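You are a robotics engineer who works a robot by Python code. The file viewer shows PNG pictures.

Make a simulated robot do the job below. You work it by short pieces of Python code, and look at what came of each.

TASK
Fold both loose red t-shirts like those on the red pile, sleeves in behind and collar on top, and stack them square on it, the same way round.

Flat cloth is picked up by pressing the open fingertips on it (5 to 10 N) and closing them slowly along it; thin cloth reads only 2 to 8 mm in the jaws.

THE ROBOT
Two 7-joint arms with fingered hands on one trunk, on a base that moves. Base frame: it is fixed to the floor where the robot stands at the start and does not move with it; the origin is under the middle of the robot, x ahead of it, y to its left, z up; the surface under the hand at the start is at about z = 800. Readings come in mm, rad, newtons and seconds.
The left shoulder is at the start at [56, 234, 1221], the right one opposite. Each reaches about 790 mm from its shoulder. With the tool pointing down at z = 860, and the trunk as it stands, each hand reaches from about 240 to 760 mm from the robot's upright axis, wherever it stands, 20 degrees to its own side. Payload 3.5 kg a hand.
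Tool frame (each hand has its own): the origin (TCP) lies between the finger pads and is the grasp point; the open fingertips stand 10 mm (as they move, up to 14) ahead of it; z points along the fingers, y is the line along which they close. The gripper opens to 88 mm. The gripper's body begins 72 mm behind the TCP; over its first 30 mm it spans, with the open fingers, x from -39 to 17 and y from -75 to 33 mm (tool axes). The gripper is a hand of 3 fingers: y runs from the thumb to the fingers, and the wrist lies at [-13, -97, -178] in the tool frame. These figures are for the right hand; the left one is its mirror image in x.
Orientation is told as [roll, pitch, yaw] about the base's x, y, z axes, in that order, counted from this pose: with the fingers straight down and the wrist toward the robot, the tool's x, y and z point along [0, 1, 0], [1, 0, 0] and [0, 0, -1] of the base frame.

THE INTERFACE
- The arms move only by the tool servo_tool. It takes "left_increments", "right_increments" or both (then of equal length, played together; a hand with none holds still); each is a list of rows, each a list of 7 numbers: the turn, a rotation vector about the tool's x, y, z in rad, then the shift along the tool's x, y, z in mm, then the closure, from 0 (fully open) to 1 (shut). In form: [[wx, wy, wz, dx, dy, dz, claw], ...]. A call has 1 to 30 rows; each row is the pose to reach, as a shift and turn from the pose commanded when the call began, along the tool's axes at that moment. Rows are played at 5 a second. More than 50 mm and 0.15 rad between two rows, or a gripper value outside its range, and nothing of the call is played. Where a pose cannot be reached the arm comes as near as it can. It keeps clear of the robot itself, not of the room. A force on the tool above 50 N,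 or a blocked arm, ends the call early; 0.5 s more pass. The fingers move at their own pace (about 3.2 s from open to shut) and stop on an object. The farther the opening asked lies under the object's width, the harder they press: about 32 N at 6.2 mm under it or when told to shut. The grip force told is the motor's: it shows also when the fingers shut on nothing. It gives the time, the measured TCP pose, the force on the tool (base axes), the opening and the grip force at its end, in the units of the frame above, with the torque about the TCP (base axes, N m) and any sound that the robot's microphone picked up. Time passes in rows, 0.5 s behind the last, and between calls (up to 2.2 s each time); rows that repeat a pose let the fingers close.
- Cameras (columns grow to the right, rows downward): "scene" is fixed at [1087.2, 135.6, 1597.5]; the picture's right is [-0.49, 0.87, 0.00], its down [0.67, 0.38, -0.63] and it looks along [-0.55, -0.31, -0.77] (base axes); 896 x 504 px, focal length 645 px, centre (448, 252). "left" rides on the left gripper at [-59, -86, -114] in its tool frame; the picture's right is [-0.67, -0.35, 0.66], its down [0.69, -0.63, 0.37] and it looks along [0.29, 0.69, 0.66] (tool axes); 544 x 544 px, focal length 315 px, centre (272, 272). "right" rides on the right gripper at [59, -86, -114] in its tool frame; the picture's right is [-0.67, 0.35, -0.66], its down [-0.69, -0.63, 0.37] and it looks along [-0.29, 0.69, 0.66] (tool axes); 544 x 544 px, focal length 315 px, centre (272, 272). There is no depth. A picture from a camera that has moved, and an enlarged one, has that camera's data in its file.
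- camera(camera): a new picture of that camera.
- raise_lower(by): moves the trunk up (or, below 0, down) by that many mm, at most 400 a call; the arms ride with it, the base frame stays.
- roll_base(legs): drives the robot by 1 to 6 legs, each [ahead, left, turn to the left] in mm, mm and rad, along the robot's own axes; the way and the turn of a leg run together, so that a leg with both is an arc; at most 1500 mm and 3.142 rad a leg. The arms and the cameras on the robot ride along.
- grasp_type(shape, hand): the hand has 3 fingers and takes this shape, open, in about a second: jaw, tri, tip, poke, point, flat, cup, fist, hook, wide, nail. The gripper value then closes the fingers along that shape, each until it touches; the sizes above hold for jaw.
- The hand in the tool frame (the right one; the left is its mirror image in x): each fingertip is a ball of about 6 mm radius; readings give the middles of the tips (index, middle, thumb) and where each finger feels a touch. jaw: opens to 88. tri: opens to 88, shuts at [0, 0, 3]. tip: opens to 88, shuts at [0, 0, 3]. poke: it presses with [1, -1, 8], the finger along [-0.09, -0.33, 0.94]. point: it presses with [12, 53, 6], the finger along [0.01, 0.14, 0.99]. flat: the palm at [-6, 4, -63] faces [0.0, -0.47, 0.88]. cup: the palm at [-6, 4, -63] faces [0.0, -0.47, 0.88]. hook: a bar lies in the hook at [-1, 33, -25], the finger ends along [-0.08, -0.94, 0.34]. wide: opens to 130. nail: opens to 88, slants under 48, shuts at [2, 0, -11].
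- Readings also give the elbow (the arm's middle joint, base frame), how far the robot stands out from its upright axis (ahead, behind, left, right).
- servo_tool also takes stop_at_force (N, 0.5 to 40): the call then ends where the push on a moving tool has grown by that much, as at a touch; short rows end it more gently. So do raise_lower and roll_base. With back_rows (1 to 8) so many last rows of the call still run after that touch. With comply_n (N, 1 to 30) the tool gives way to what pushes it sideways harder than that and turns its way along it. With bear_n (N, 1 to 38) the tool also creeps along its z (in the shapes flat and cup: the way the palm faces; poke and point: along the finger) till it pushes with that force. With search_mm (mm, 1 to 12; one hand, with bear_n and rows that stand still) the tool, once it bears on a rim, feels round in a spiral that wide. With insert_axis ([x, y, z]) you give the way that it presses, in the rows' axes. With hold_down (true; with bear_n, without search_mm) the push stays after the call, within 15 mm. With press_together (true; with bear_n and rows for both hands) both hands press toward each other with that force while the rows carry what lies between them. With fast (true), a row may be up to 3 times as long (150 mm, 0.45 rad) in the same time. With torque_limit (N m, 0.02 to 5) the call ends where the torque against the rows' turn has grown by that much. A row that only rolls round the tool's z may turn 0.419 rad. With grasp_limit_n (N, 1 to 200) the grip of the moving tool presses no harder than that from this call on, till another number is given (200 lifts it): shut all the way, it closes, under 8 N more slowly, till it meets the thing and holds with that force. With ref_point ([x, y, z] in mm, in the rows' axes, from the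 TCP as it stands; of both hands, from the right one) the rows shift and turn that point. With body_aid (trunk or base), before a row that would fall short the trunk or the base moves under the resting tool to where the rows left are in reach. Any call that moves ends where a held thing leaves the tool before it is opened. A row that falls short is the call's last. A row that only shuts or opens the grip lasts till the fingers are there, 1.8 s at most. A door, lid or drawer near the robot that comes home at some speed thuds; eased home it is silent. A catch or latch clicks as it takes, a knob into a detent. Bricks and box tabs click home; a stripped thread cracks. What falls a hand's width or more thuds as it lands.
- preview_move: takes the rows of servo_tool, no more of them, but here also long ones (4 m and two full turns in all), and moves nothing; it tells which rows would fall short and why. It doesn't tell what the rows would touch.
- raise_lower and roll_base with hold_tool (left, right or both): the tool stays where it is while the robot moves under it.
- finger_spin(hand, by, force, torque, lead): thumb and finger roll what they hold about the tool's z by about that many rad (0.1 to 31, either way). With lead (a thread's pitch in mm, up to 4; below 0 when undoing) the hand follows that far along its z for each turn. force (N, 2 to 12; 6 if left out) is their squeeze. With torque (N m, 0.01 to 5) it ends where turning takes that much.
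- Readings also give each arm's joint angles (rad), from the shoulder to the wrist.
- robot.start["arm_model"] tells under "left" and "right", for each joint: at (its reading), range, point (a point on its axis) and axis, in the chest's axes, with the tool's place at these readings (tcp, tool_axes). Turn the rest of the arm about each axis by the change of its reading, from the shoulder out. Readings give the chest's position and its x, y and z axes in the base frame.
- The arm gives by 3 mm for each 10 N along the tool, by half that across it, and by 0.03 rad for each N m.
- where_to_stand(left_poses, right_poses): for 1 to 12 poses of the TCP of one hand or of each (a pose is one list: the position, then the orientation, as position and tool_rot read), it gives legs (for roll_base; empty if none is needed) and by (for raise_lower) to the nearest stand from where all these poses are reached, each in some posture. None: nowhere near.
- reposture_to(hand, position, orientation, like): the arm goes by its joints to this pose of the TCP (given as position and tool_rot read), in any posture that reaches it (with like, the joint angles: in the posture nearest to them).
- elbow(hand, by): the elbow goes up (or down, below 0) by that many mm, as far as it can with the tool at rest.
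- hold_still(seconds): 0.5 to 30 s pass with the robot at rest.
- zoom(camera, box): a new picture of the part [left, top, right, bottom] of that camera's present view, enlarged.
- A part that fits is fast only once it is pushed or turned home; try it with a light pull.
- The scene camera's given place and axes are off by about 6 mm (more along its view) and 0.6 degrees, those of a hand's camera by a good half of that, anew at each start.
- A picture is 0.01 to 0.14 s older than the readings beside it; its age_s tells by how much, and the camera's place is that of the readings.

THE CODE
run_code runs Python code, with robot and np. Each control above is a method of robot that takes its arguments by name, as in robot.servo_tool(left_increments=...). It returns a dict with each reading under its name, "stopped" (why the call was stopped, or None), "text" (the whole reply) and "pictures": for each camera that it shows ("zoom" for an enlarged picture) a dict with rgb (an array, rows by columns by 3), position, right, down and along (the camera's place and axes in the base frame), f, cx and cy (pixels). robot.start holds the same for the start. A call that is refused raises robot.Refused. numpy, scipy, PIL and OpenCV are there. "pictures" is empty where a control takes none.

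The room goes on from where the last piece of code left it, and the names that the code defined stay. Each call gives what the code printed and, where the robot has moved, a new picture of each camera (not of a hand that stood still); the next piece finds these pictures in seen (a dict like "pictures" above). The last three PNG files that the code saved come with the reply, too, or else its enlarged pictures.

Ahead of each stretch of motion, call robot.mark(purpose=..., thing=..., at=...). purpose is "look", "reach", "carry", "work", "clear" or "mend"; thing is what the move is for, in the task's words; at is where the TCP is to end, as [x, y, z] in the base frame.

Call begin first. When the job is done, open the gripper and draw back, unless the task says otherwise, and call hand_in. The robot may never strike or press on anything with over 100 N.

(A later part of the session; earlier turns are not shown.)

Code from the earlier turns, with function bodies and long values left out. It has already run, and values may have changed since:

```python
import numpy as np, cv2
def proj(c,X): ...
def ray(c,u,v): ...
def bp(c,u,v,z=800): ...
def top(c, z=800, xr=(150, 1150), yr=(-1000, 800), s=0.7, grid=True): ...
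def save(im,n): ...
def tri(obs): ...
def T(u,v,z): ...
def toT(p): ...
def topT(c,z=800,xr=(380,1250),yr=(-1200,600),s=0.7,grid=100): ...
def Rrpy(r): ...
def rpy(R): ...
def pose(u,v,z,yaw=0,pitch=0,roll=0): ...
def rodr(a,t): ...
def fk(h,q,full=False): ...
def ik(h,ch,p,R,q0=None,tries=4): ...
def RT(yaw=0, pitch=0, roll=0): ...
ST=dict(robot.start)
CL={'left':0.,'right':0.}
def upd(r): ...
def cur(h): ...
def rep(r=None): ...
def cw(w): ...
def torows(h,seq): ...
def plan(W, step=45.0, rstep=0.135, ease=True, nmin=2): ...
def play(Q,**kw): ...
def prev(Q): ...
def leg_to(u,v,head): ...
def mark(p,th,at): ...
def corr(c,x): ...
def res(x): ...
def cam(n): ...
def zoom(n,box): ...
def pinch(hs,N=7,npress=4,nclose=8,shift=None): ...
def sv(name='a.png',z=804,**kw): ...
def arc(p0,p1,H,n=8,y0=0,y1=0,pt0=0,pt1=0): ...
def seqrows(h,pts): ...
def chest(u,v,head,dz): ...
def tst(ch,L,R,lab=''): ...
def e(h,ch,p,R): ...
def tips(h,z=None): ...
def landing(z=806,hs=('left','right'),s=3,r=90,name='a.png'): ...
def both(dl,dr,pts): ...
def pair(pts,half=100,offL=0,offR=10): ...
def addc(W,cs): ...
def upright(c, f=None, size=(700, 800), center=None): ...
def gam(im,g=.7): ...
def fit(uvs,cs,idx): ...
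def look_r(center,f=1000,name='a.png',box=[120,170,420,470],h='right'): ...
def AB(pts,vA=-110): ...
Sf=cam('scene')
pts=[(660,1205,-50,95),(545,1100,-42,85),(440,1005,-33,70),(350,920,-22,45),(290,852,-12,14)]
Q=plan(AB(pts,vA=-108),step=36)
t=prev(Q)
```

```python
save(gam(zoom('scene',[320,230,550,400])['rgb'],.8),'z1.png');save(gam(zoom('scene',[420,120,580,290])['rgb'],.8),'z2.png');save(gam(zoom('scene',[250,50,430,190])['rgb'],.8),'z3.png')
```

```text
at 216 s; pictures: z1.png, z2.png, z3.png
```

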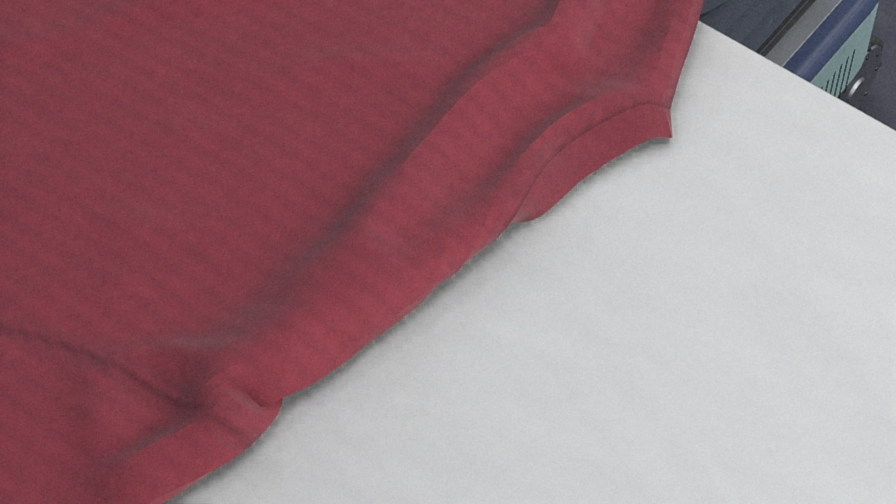

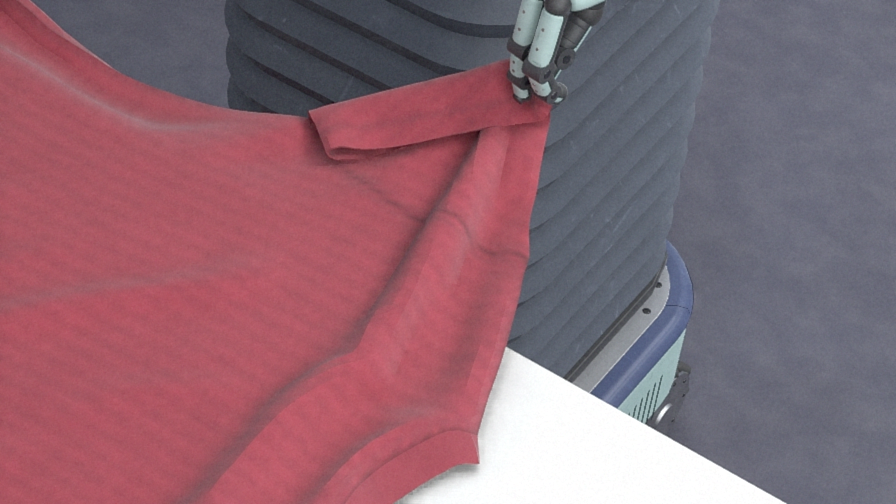

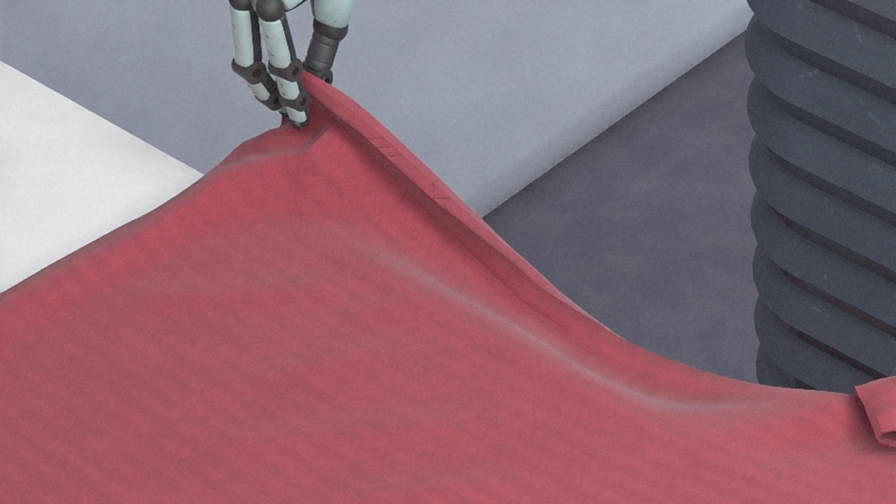

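```python
mark('work','crumpled red t-shirt',(635,-108,835))
Q=plan({'left':arc((291,-107,852),(634,-105,838),108,y0=-10,y1=0,pt0=-12,pt1=12),'right':arc((393,-592,838),(530,-594,828),44,pt0=-12,pt1=25)},step=30);t=prev(Q)
if 'every row' in t:
    play(Q);rep();c=sv(xr=(350,1100),yr=(-800,200),s=1.1,grid=50,z=808)
```

```text
17 rows: every row is in reach
left fingertips at the last pose, as now bent (base frame): [[623.0, -204.0, 830.0], [614.0, -188.0, 838.0], [614.0, -200.0, 838.0]]
right fingertips at the last pose, as now bent (base frame): [[437.0, -661.0, 824.0], [431.0, -674.0, 826.0], [428.0, -663.0, 828.0]]
left: T[ 635.4 -103.3  838.4] rpy[ 0.  11.8  0. ] F[-0.8 -0.3  1.7] w0.5 g32.1 q[ 0.95  0.42 -0.49  0.72  0.96 -1.22  0.58] el[ 294.  -49. 1087.]
right: T[ 530.3 -594.2  827.1] rpy[-0.1 25.3  0. ] F[0.8 0.1 1.5] w0.0 g31.4 q[ 0.75  0.56 -0.6   1.18  1.23 -1.64  0.94] el[ 249. -710. 1056.]
base T[  -2.1 -352.4] head -0.2 chest z 1236.1 t 219.8 stopped: None
at 220 s; pictures: scene, right, left, a.png
```

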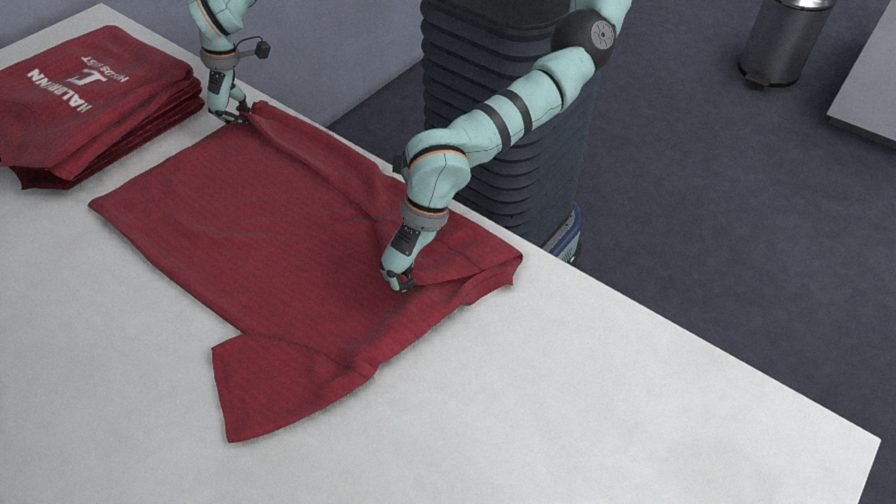

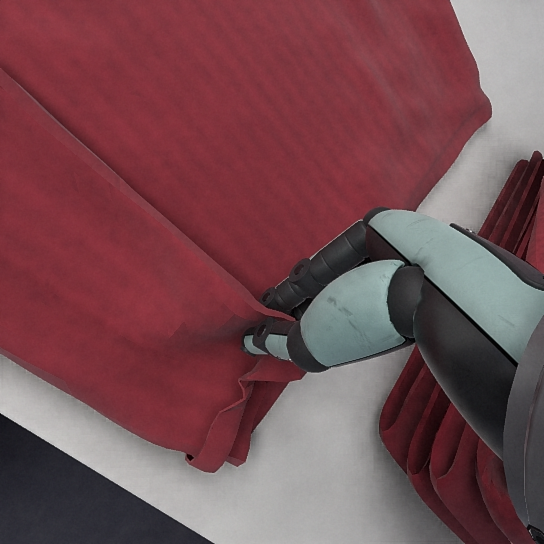

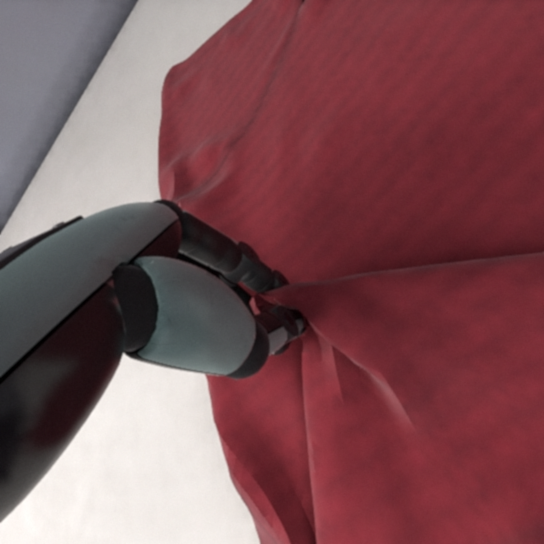

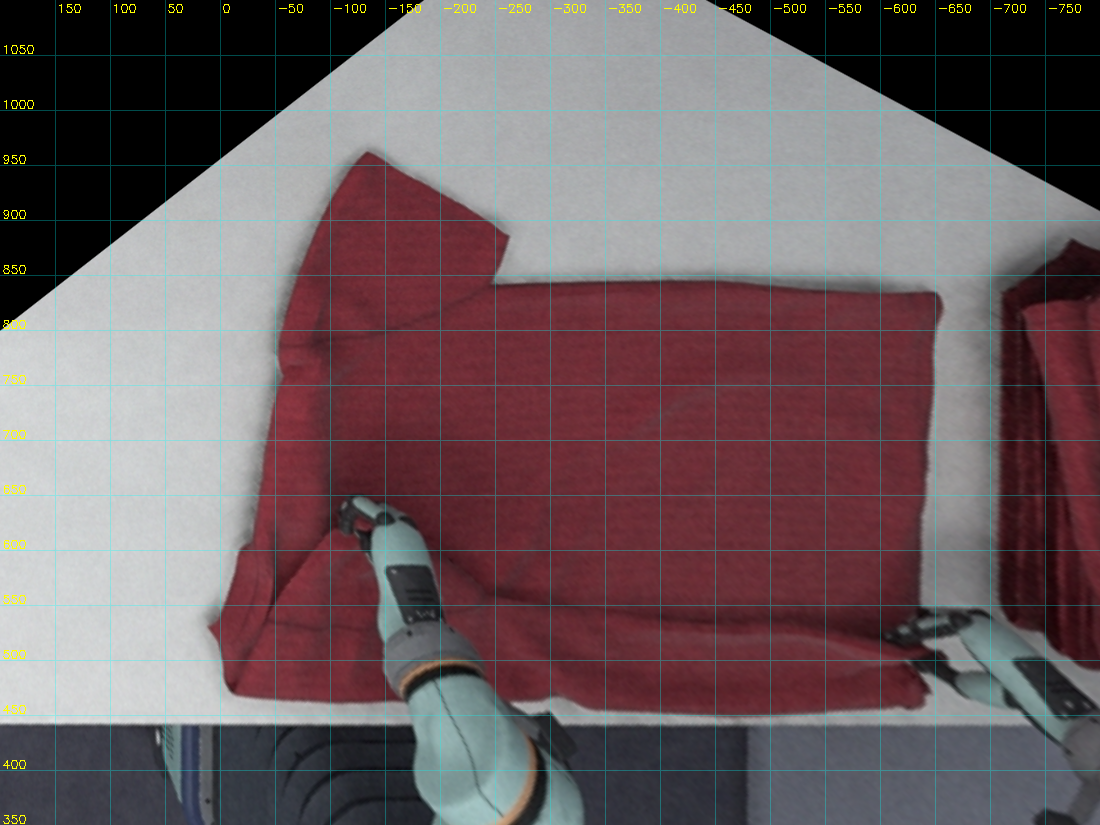

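```python
mark('clear','crumpled red t-shirt',(660,-100,920))
Q={'left':seqrows('left',[((638,-103,832),None,1.),((641,-103,829),None,cw(8)),((644,-103,828),None,cw(15)),((648,-103,828),None,cw(22)),((653,-103,829),None,cw(28)),((659,-103,833),None,cw(34)),((664,-103,845),None,cw(40)),((660,-100,875),None,cw(46)),((640,-90,905),RT(0,6),cw(50)),((610,-75,925),RT(0,0),cw(50))]),
'right':seqrows('right',[((538,-594,825),None,1.),((542,-594,824),None,cw(8)),((546,-594,824),None,cw(15)),((551,-594,825),None,cw(22)),((557,-594,826),None,cw(28)),((565,-594,830),None,cw(34)),((574,-592,843),RT(0,20),cw(40)),((578,-585,872),RT(0,14),cw(46)),((572,-565,900),RT(0,7),cw(50)),((560,-535,920),RT(0,0),cw(50))])}
t=prev(Q)
if 'every row' in t:
    play(Q);upd(robot.roll_base(legs=[leg_to(232,-330,0)]));rep();c=sv(xr=(350,1100),yr=(-800,200),s=1.1,grid=50,z=808)
    save(gam(zoom('scene',[320,230,550,400])['rgb'],.8),'z1.png')
```

```text
10 rows: left hand would fall short: row 6, 7 (row 6: the arm is stretched; short by 8.0 mm and 0.0 rad; another posture of the arm reaches the last pose; with body_aid the robot looks for a place from which the rows are in reach)
left fingertips at the last pose, as now bent (base frame): [[604.0, -173.0, 920.0], [594.0, -156.0, 924.0], [593.0, -168.0, 926.0]]
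right fingertips at the last pose, as now bent (base frame): [[476.0, -607.0, 917.0], [470.0, -620.0, 917.0], [467.0, -609.0, 917.0]]
at 220 s; pictures: scene
```

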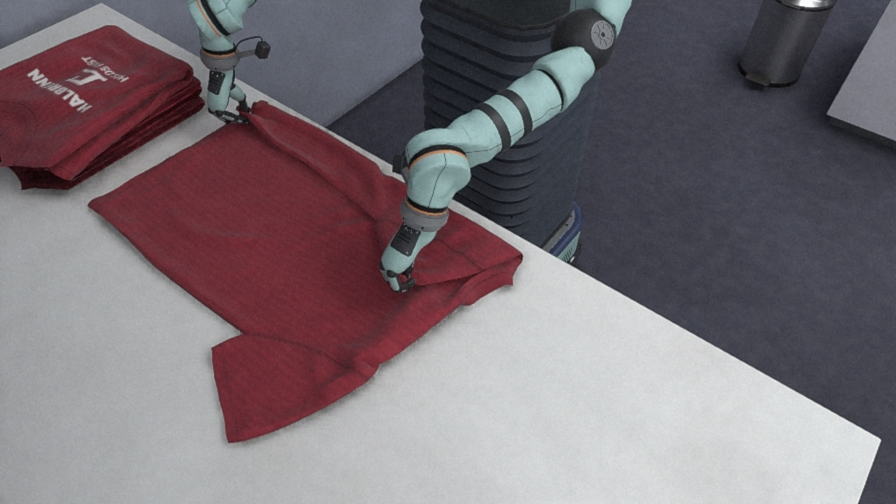

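```python
Q['left']=seqrows('left',[((638,-103,832),None,1.),((640,-103,829),RT(0,11),cw(8)),((643,-103,828),RT(0,10),cw(15)),((646,-103,828),RT(0,9),cw(22)),((650,-103,829),RT(0,7),cw(28)),((655,-103,833),RT(0,5),cw(34)),((660,-103,845),RT(0,3),cw(40)),((656,-100,875),RT(0,1),cw(46)),((630,-85,905),RT(0,0),cw(50)),((595,-60,925),RT(0,0),cw(50))])
t=prev(Q)
if 'every row' in t:
    play(Q);upd(robot.roll_base(legs=[leg_to(232,-330,0)]));rep();c=sv(xr=(350,1100),yr=(-800,200),s=1.1,grid=50,z=808)
    save(gam(zoom('scene',[320,230,550,400])['rgb'],.8),'z1.png')
```

```text
10 rows: every row is in reach
left fingertips at the last pose, as now bent (base frame): [[591.0, -155.0, 920.0], [581.0, -139.0, 924.0], [581.0, -151.0, 926.0]]
right fingertips at the last pose, as now bent (base frame): [[476.0, -607.0, 917.0], [470.0, -620.0, 917.0], [467.0, -609.0, 917.0]]
left: T[823.1 -33.2 923.8] rpy[-0.2  0.5  0.4] F[-2.  -0.5  0.9] w47.8 g0.1 q[ 0.67  0.69 -0.38  1.44  1.   -1.42  0.84] el[ 454.   70. 1062.]
right: T[ 792.2 -507.3  919.1] rpy[0.  0.3 0.5] F[0.1 0.  0.5] w51.1 g0.0 q[ 0.71  0.6  -0.59  1.63  0.9  -1.58  1.21] el[ 470. -698. 1052.]
base T[ 228.6 -329.9] head 0.3 chest z 1236.0 t 225.3 stopped: None
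at 225 s; pictures: scene, right, left, a.png, z1.png
```

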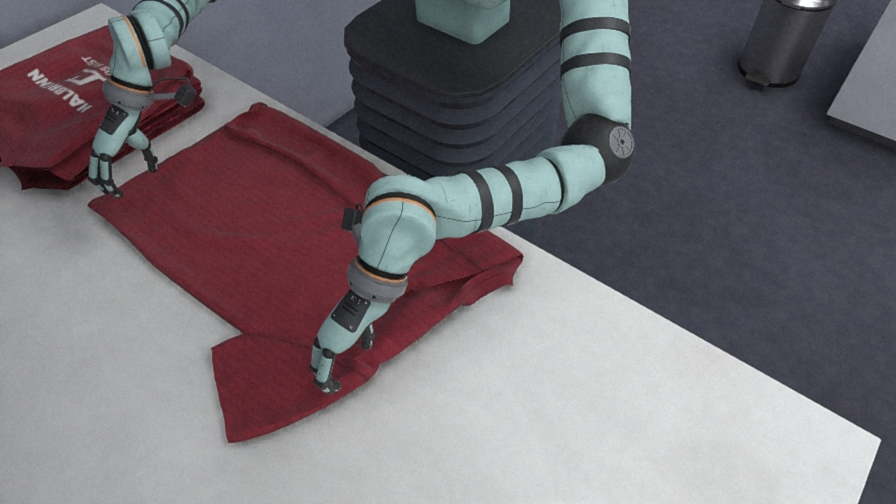

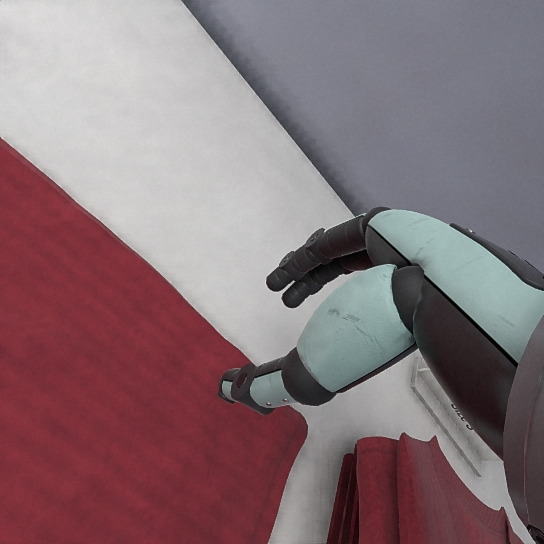

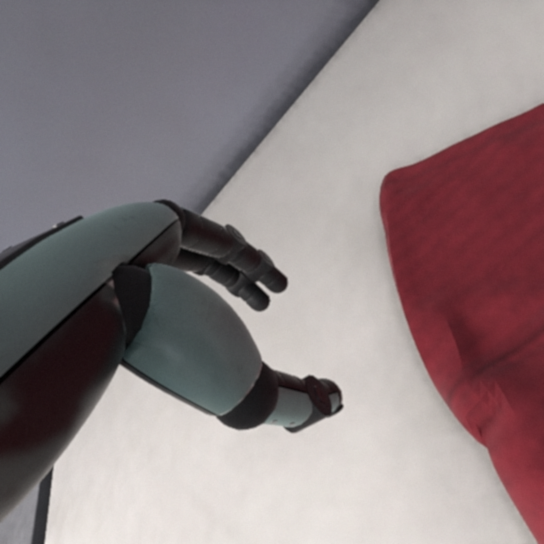

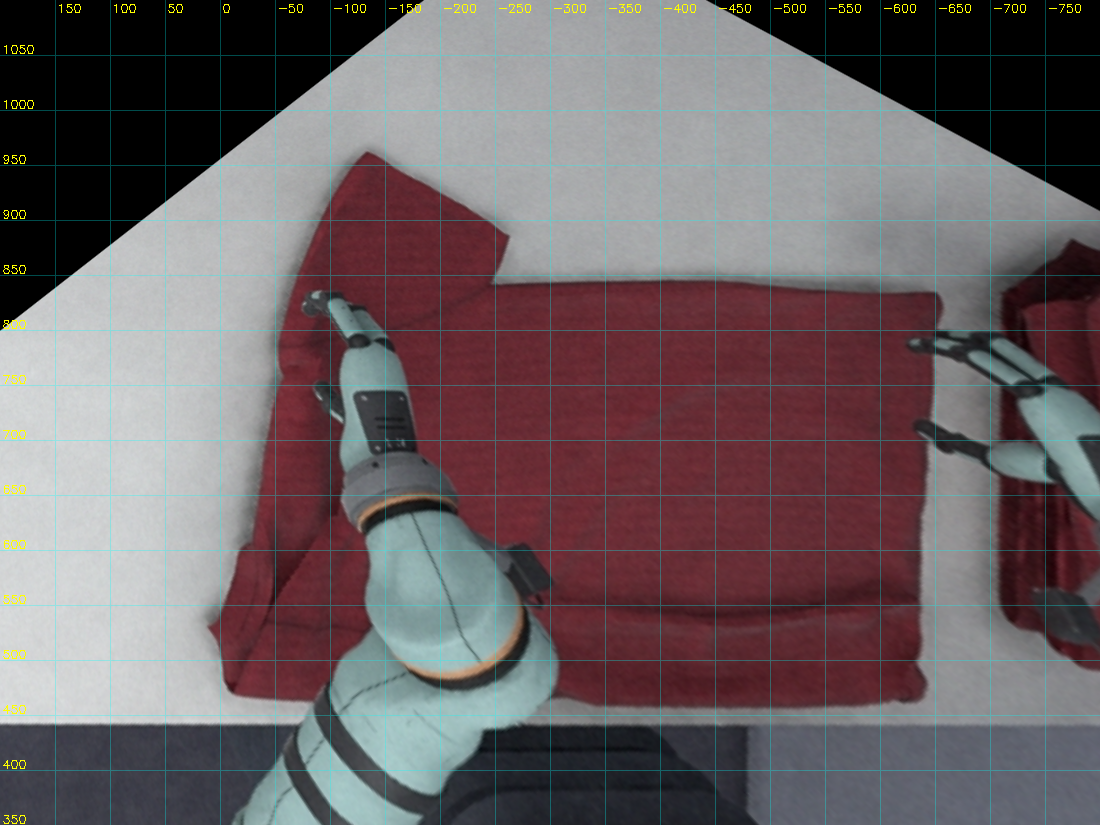

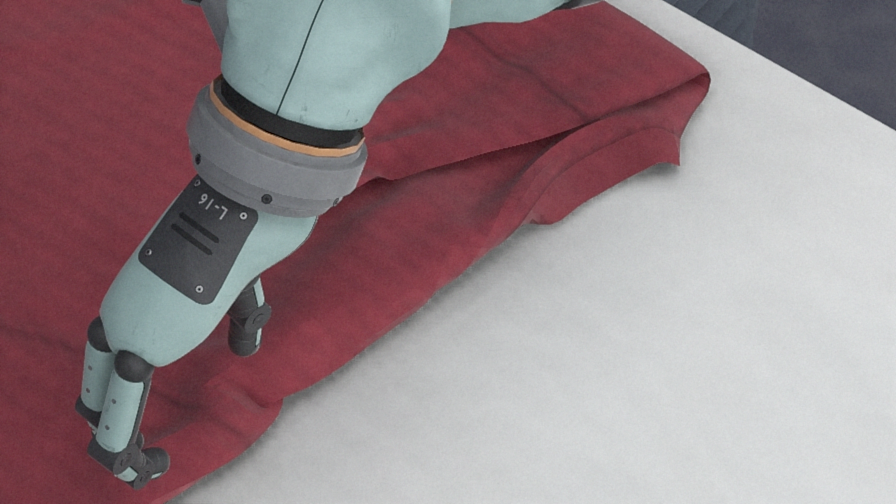

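```python
mark('mend','crumpled red t-shirt',(570,-18,811))
Q=plan({'left':[((600,-15,895),RT(-17,0),cw(44)),((570,-18,840),RT(-17,0),None)],'right':[((720,-380,890),RT(15,0),None),((700,-330,840),RT(20,0),None)]},step=40);t=prev(Q)
if 'every row' in t: play(Q);rep();landing(805,hs=('left',),s=4)
```

```text
9 rows: every row is in reach
left fingertips at the last pose, as now bent (base frame): [[586.0, -120.0, 837.0], [592.0, -108.0, 836.0], [532.0, -89.0, 837.0]]
right fingertips at the last pose, as now bent (base frame): [[672.0, -419.0, 837.0], [674.0, -433.0, 837.0], [612.0, -437.0, 837.0]]
left: T[569.7 -18.4 840.4] rpy[ -0.   -0.1 -17.2] F[-0.7  1.2  1.1] w43.0 g0.1 q[-0.19  0.9  -0.22  2.14  0.91 -1.08  0.56] el[ 219.  143. 1044.]
right: T[ 699.9 -330.2  840.6] rpy[ 0.  -0.3 19.8] F[1.7 1.  0.9] w51.1 g0.0 q[ 0.65  0.31 -0.89  1.61  0.64 -1.44  1.18] el[ 455. -618. 1004.]
base T[ 228.4 -329.9] head 0.3 chest z 1235.8 t 228.3 stopped: None
at 228 s; pictures: scene, right, left, a.png
```

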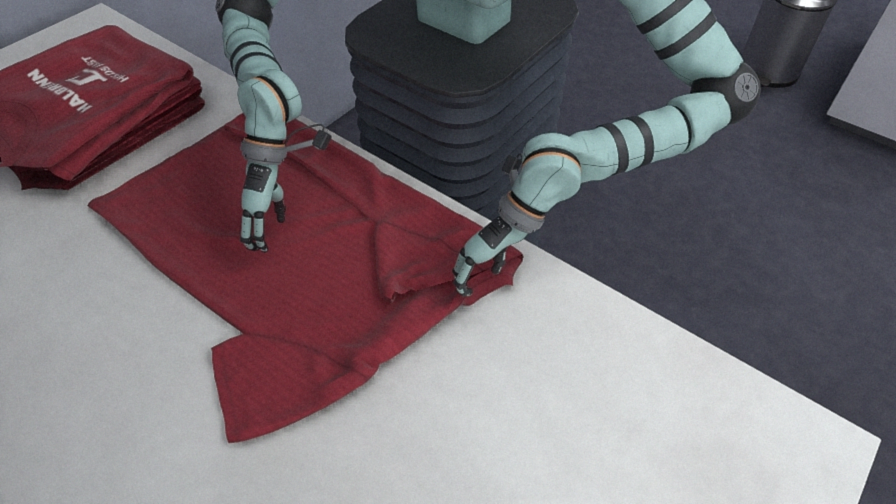

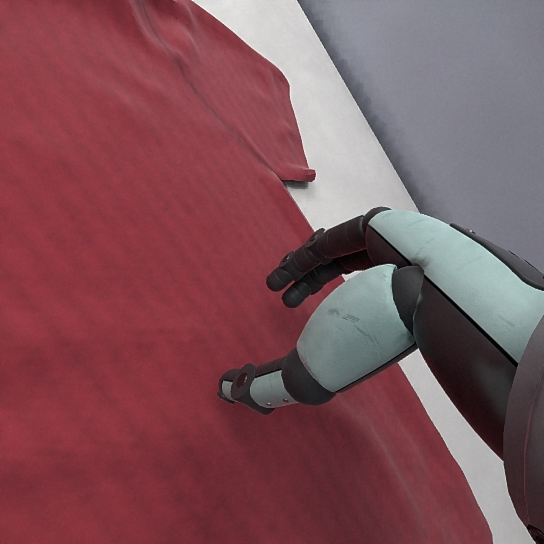

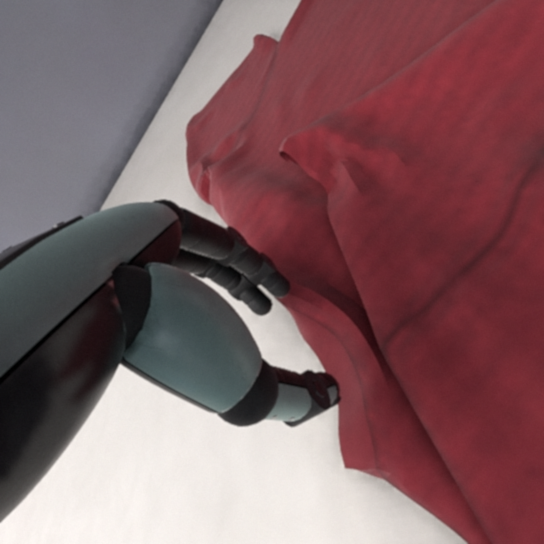

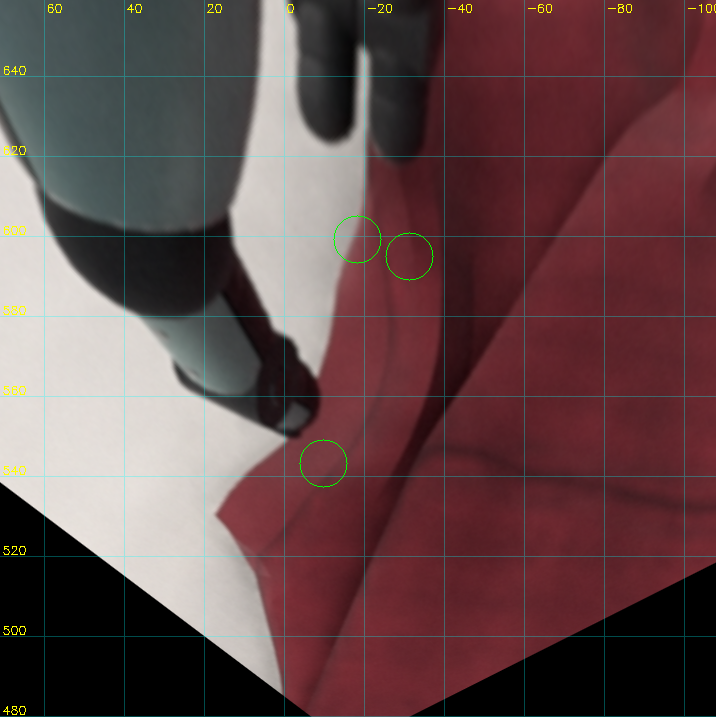

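```python
play(plan({'left':[((567,-22,818),None,None)],'right':[((700,-330,818),None,None)]},step=20))
c0=CL['left'];rowsL=[[0,0,0,0,0,0,c0]]*4+[[0,0,0,0,0,0,c0+(1-c0)*(i+1)/9] for i in range(9)]+[[0,0,0,0,0,0,1.]]*3
r=upd(robot.servo_tool(left_increments=rowsL,right_increments=[[0,0,0,0,0,0,CL['right']]]*len(rowsL),bear_n=7));CL['left']=1.;rep()
if ST['left_grasp_force']>10 and not ST['stopped']:
    play(plan({'left':[((568,-16,840),None,None),((572,5,850),None,None)]},step=15));rep()
c=sv(xr=(350,1100),yr=(-800,200),s=1.1,grid=50,z=808);save(gam(zoom('scene',[320,230,550,400])['rgb'],.8),'z1.png')
```

```text
left: T[567.3 -22.4 811.2] rpy[ -0.   -0.2 -17.2] F[-2.  -0.5  3.2] w37.9 g0.1 q[-0.19  0.85 -0.27  2.07  0.83 -1.01  0.5 ] el[ 216.  131. 1032.]
right: T[ 699.9 -329.4  811.9] rpy[ 0.  -0.3 19.8] F[0.1 0.5 2.2] w49.7 g0.2 q[ 0.65  0.3  -0.94  1.53  0.58 -1.33  1.17] el[ 453. -615. 1003.]
base T[ 228.4 -330. ] head 0.3 chest z 1236.6 t 231.3 stopped: stopped in row 5 (left hand): the held thing left the tool; the commanded pose is now the measured one
at 232 s; pictures: scene, right, left, a.png, z1.png
```

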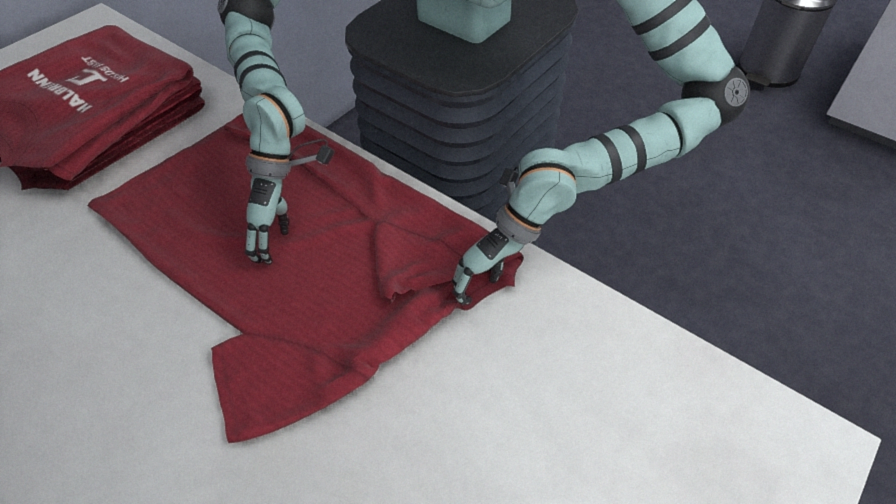

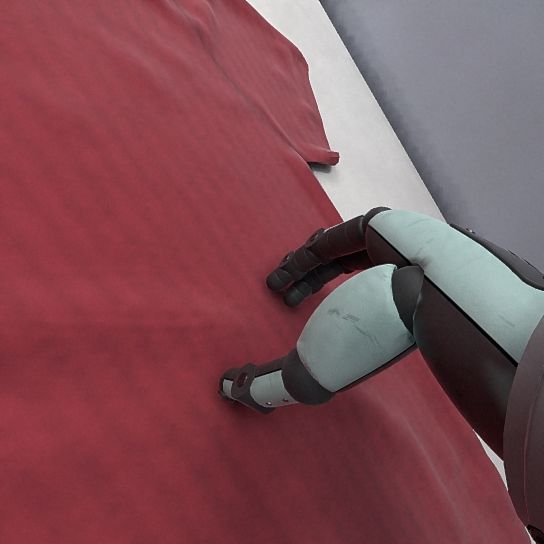

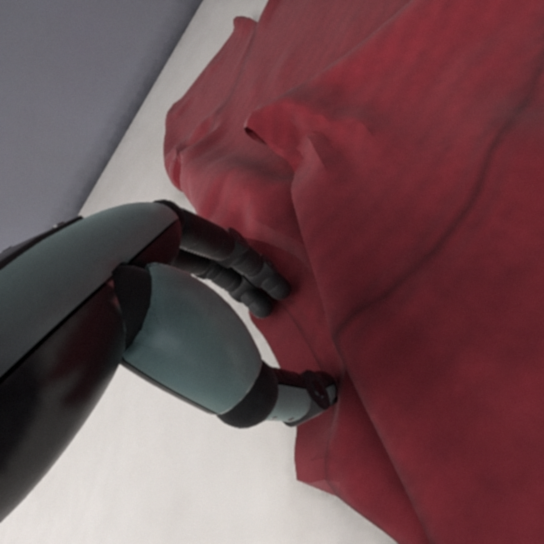

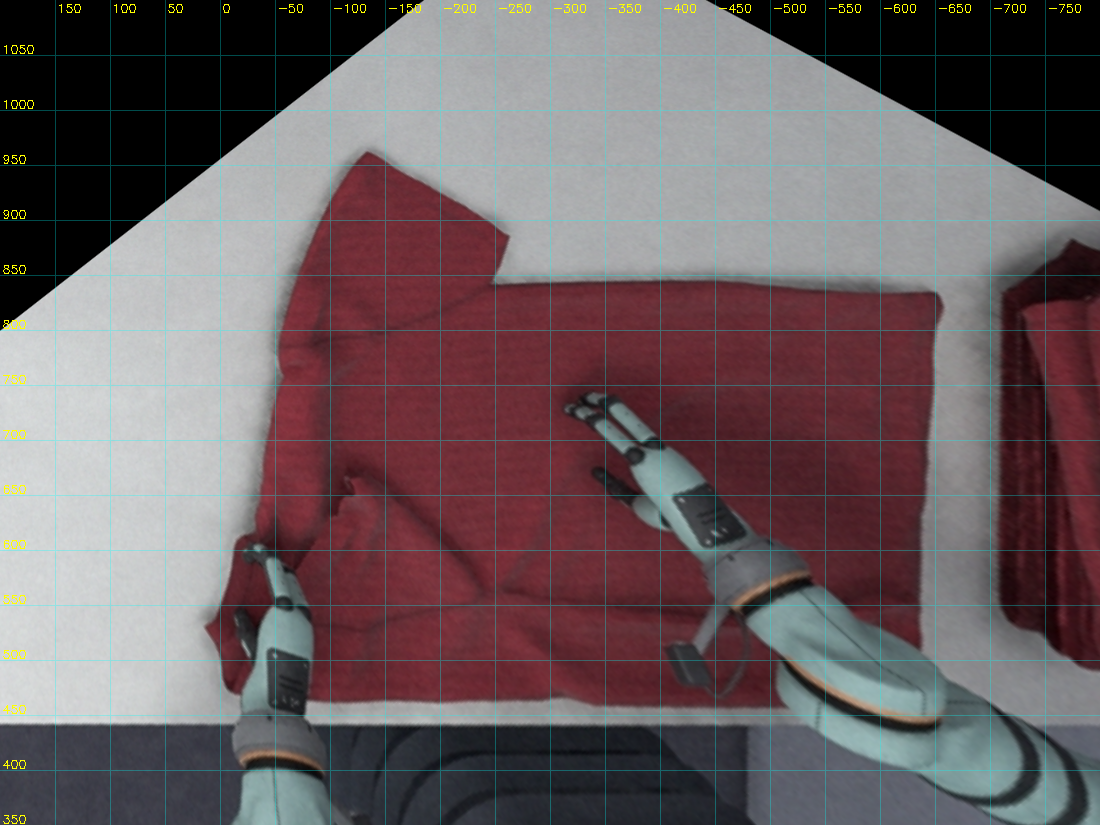

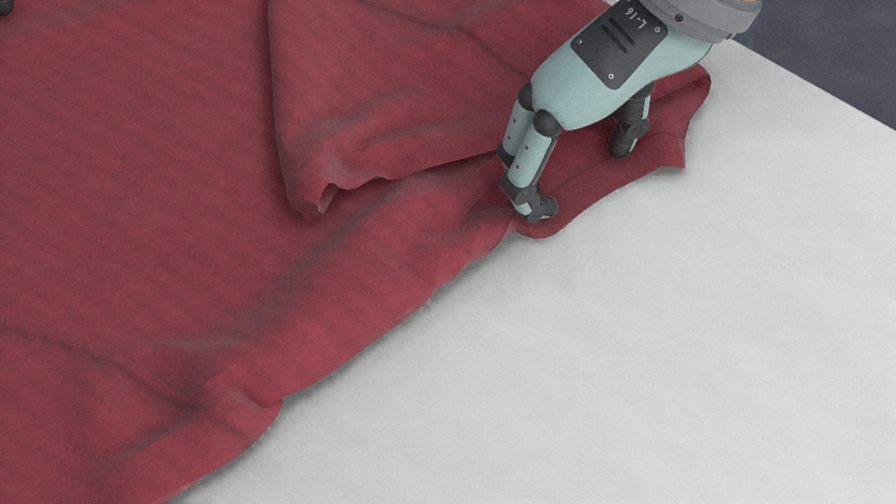

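```python
c0=cw(38);rowsL=[[0,0,0,0,0,0,c0]]*3+[[0,0,0,0,0,0,c0+(1-c0)*(i+1)/7] for i in range(7)]+[[0,0,0,0,0,0,1.]]*4
r=upd(robot.servo_tool(left_increments=rowsL,right_increments=[[0,0,0,0,0,0,CL['right']]]*len(rowsL),bear_n=7));CL['left']=1.;rep()
if ST['left_grasp_force']>10 and not ST['stopped']:
    play(plan({'left':[((568,-16,840),None,None),((572,5,850),None,None)]},step=15));rep()
c=sv(xr=(350,1100),yr=(-800,200),s=1.1,grid=50,z=808);save(gam(zoom('scene',[320,230,550,400])['rgb'],.8),'z1.png')
```

```text
left: T[567.2 -22.8 811. ] rpy[  0.   -0.3 -17.2] F[-0.7 -0.4  6.1] w0.0 g0.1 q[-0.19  0.84 -0.27  2.06  0.83 -1.01  0.5 ] el[ 216.  130. 1032.]
right: T[ 699.1 -329.   811.6] rpy[-0.1 -0.5 19.8] F[-0.1  0.5  3.1] w49.2 g0.0 q[ 0.65  0.3  -0.94  1.52  0.57 -1.32  1.17] el[ 453. -615. 1002.]
base T[ 228.4 -329.9] head 0.3 chest z 1236.6 t 236.4 stopped: stopped in row 10 (left hand): the held thing left the tool; the commanded pose is now the measured one
at 237 s; pictures: scene, left, a.png, z1.png
```

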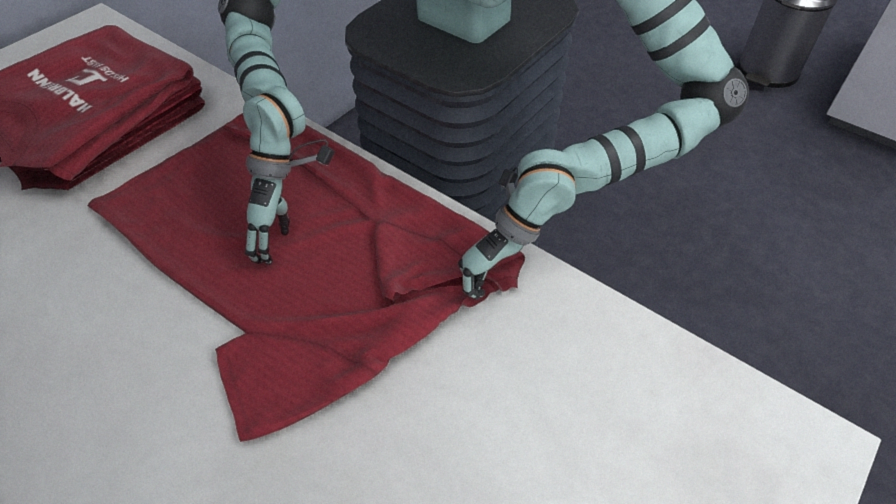

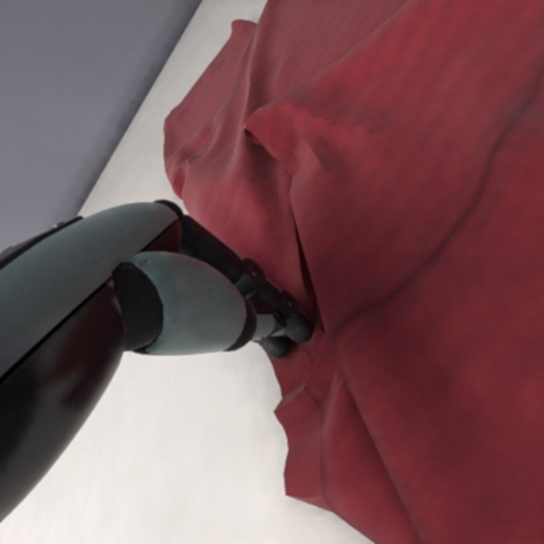

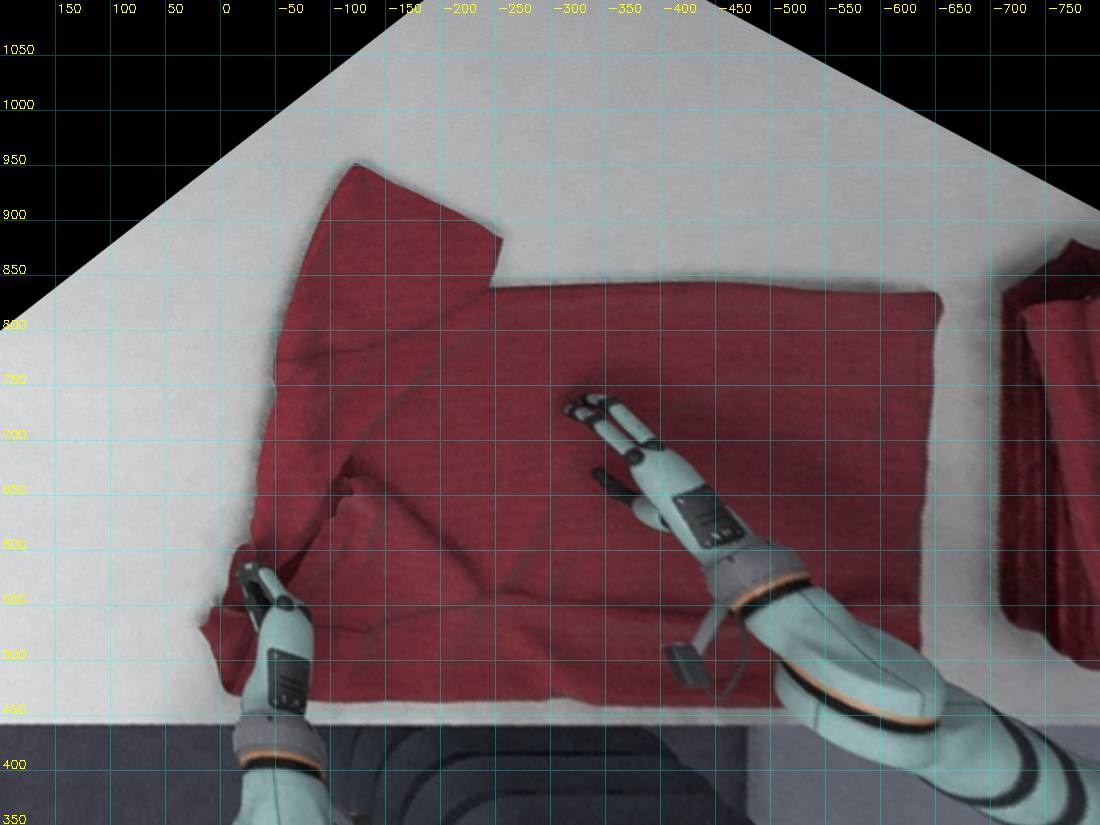

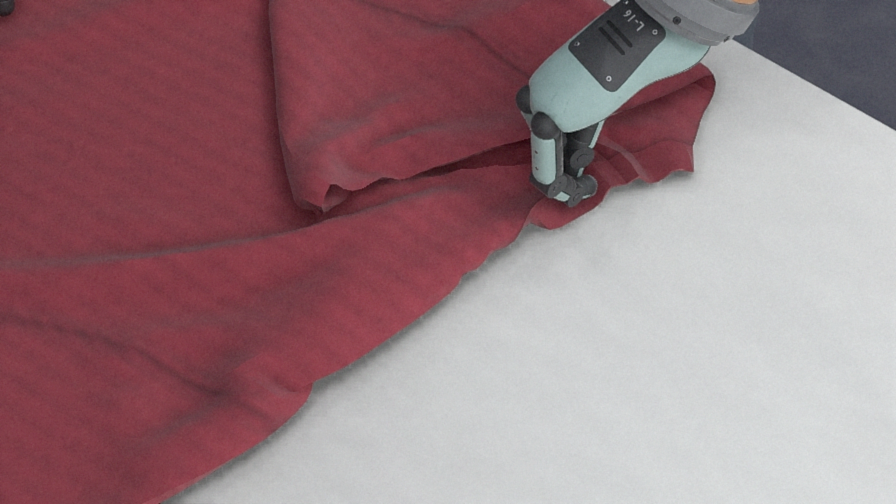

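```python
print(ST['left_fingertips'])
p,R=cur('left');d=R.T@T(18,42,0);d[2]=0
rowsL=[[0,0,0,*(d*(i+1)/8),1.-0.02] for i in range(8)]
r=upd(robot.servo_tool(left_increments=[[float(x) for x in q] for q in rowsL],right_increments=[[0,0,0,0,0,0,CL['right']]]*8,bear_n=6));CL['left']=.98;rep()
c=sv(xr=(350,1100),yr=(-800,200),s=1.1,grid=50,z=808);save(gam(zoom('scene',[320,230,550,400])['rgb'],.8),'z1.png')
```

```text
[[-6.3, 3.4, 2.5], [9.9, 3.7, 2.8], [1.7, 2.5, 1.0]]
left: T[585.   18.3 811.4] rpy[ -0.1  -0.5 -17.2] F[-3.8 -3.5 13.5] w0.0 g0.1 q[-0.16  0.95 -0.25  1.95  0.96 -0.89  0.38] el[ 230.  151. 1053.]
right: T[ 698.8 -329.1  811.3] rpy[ 0.  -0.6 19.8] F[0.2 0.7 4.5] w48.7 g0.0 q[ 0.65  0.3  -0.94  1.52  0.57 -1.32  1.17] el[ 453. -614. 1002.]
base T[ 228.4 -330. ] head 0.3 chest z 1236.7 t 240.5 stopped: None
at 240 s; pictures: scene, left, a.png, z1.png
```

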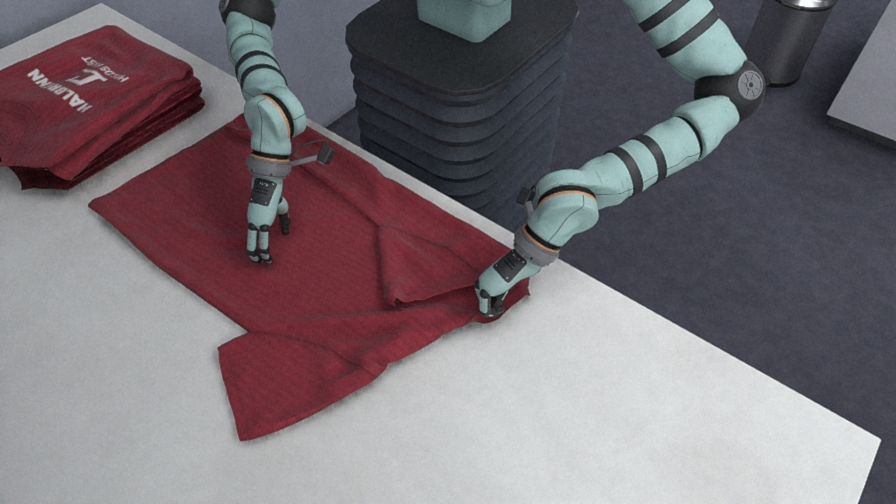

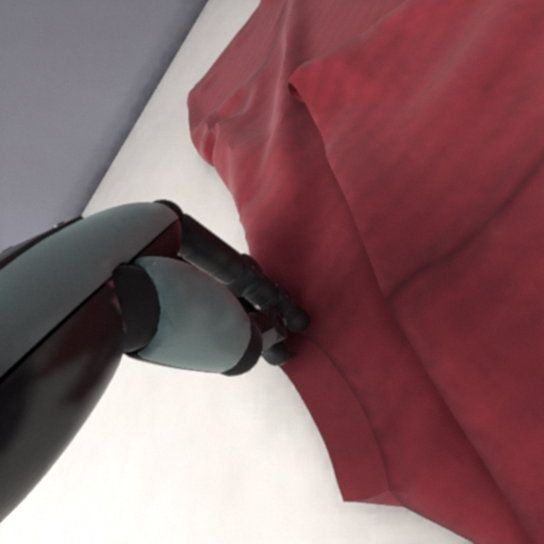

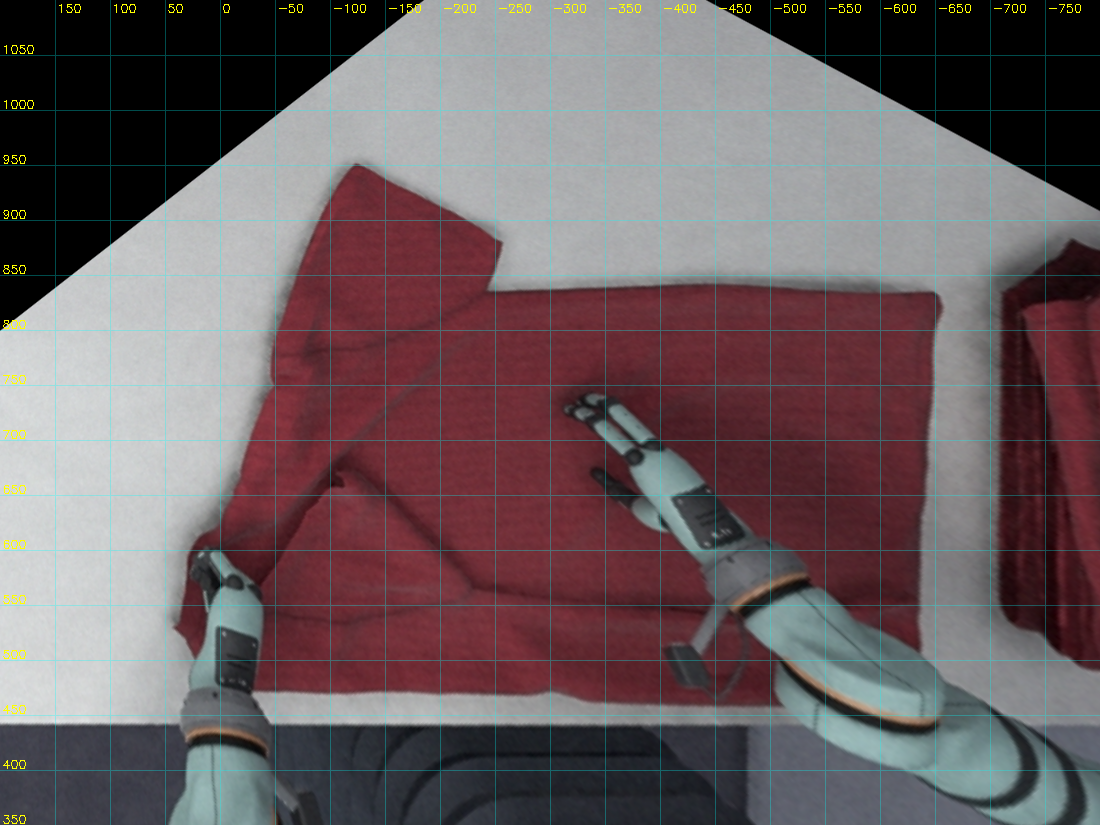

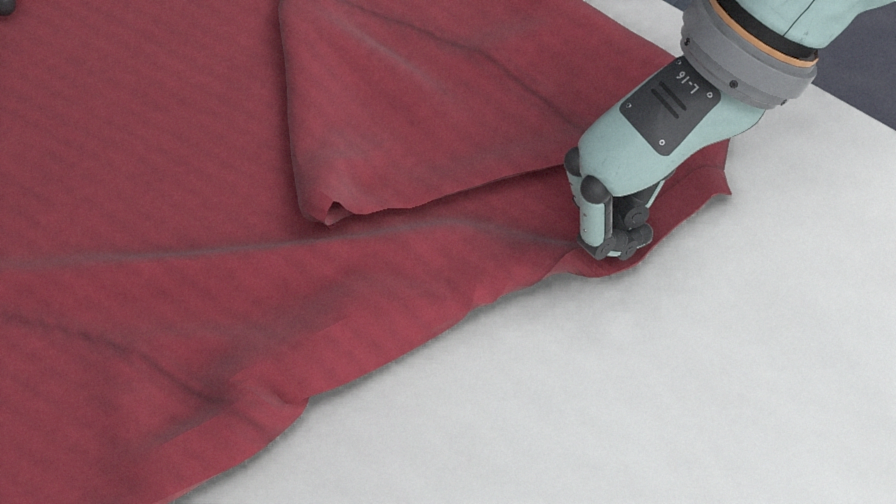

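```python
mark('reach','crumpled red t-shirt',(912,-128,811))
Q=plan({'left':[((586,18,850),None,None),((700,-30,890),RT(-10,0),cw(40)),((870,-112,875),RT(0,-2),cw(50)),((912,-126,835),RT(0,-2),None)],'right':[((699,-329,850),None,None),((735,-430,885),RT(12,0),cw(50)),((790,-590,875),RT(0,-1),None),((800,-618,835),RT(0,-1),None)]},step=40);t=prev(Q)
if 'every row' in t: play(Q);rep();landing(805)
c=sv('b.png',xr=(350,1100),yr=(-800,200),s=1.1,grid=50,z=808)
```

```text
12 rows: every row is in reach
left fingertips at the last pose, as now bent (base frame): [[888.0, -264.0, 824.0], [880.0, -249.0, 831.0], [893.0, -258.0, 832.0]]
right fingertips at the last pose, as now bent (base frame): [[733.0, -729.0, 830.0], [732.0, -743.0, 829.0], [671.0, -724.0, 830.0]]
left: T[ 914.5 -126.6  827.2] rpy[ 0.4 -1.8 -0.2] F[-1.   0.2  2.1] w49.0 g0.1 q[ 1.07  0.25 -0.54  0.38  0.73 -0.73  0.49] el[ 541.  -84. 1104.]
right: T[ 801.7 -618.1  832.7] rpy[-0.  -1.   0.2] F[0.2 0.2 0.8] w50.2 g0.1 q[ 0.58  0.72 -0.59  1.38  0.82 -1.08  0.88] el[ 434. -737. 1048.]
base T[ 228.4 -330. ] head 0.3 chest z 1236.6 t 244.2 stopped: None
at 244 s; pictures: scene, right, left, a.png, b.png
```

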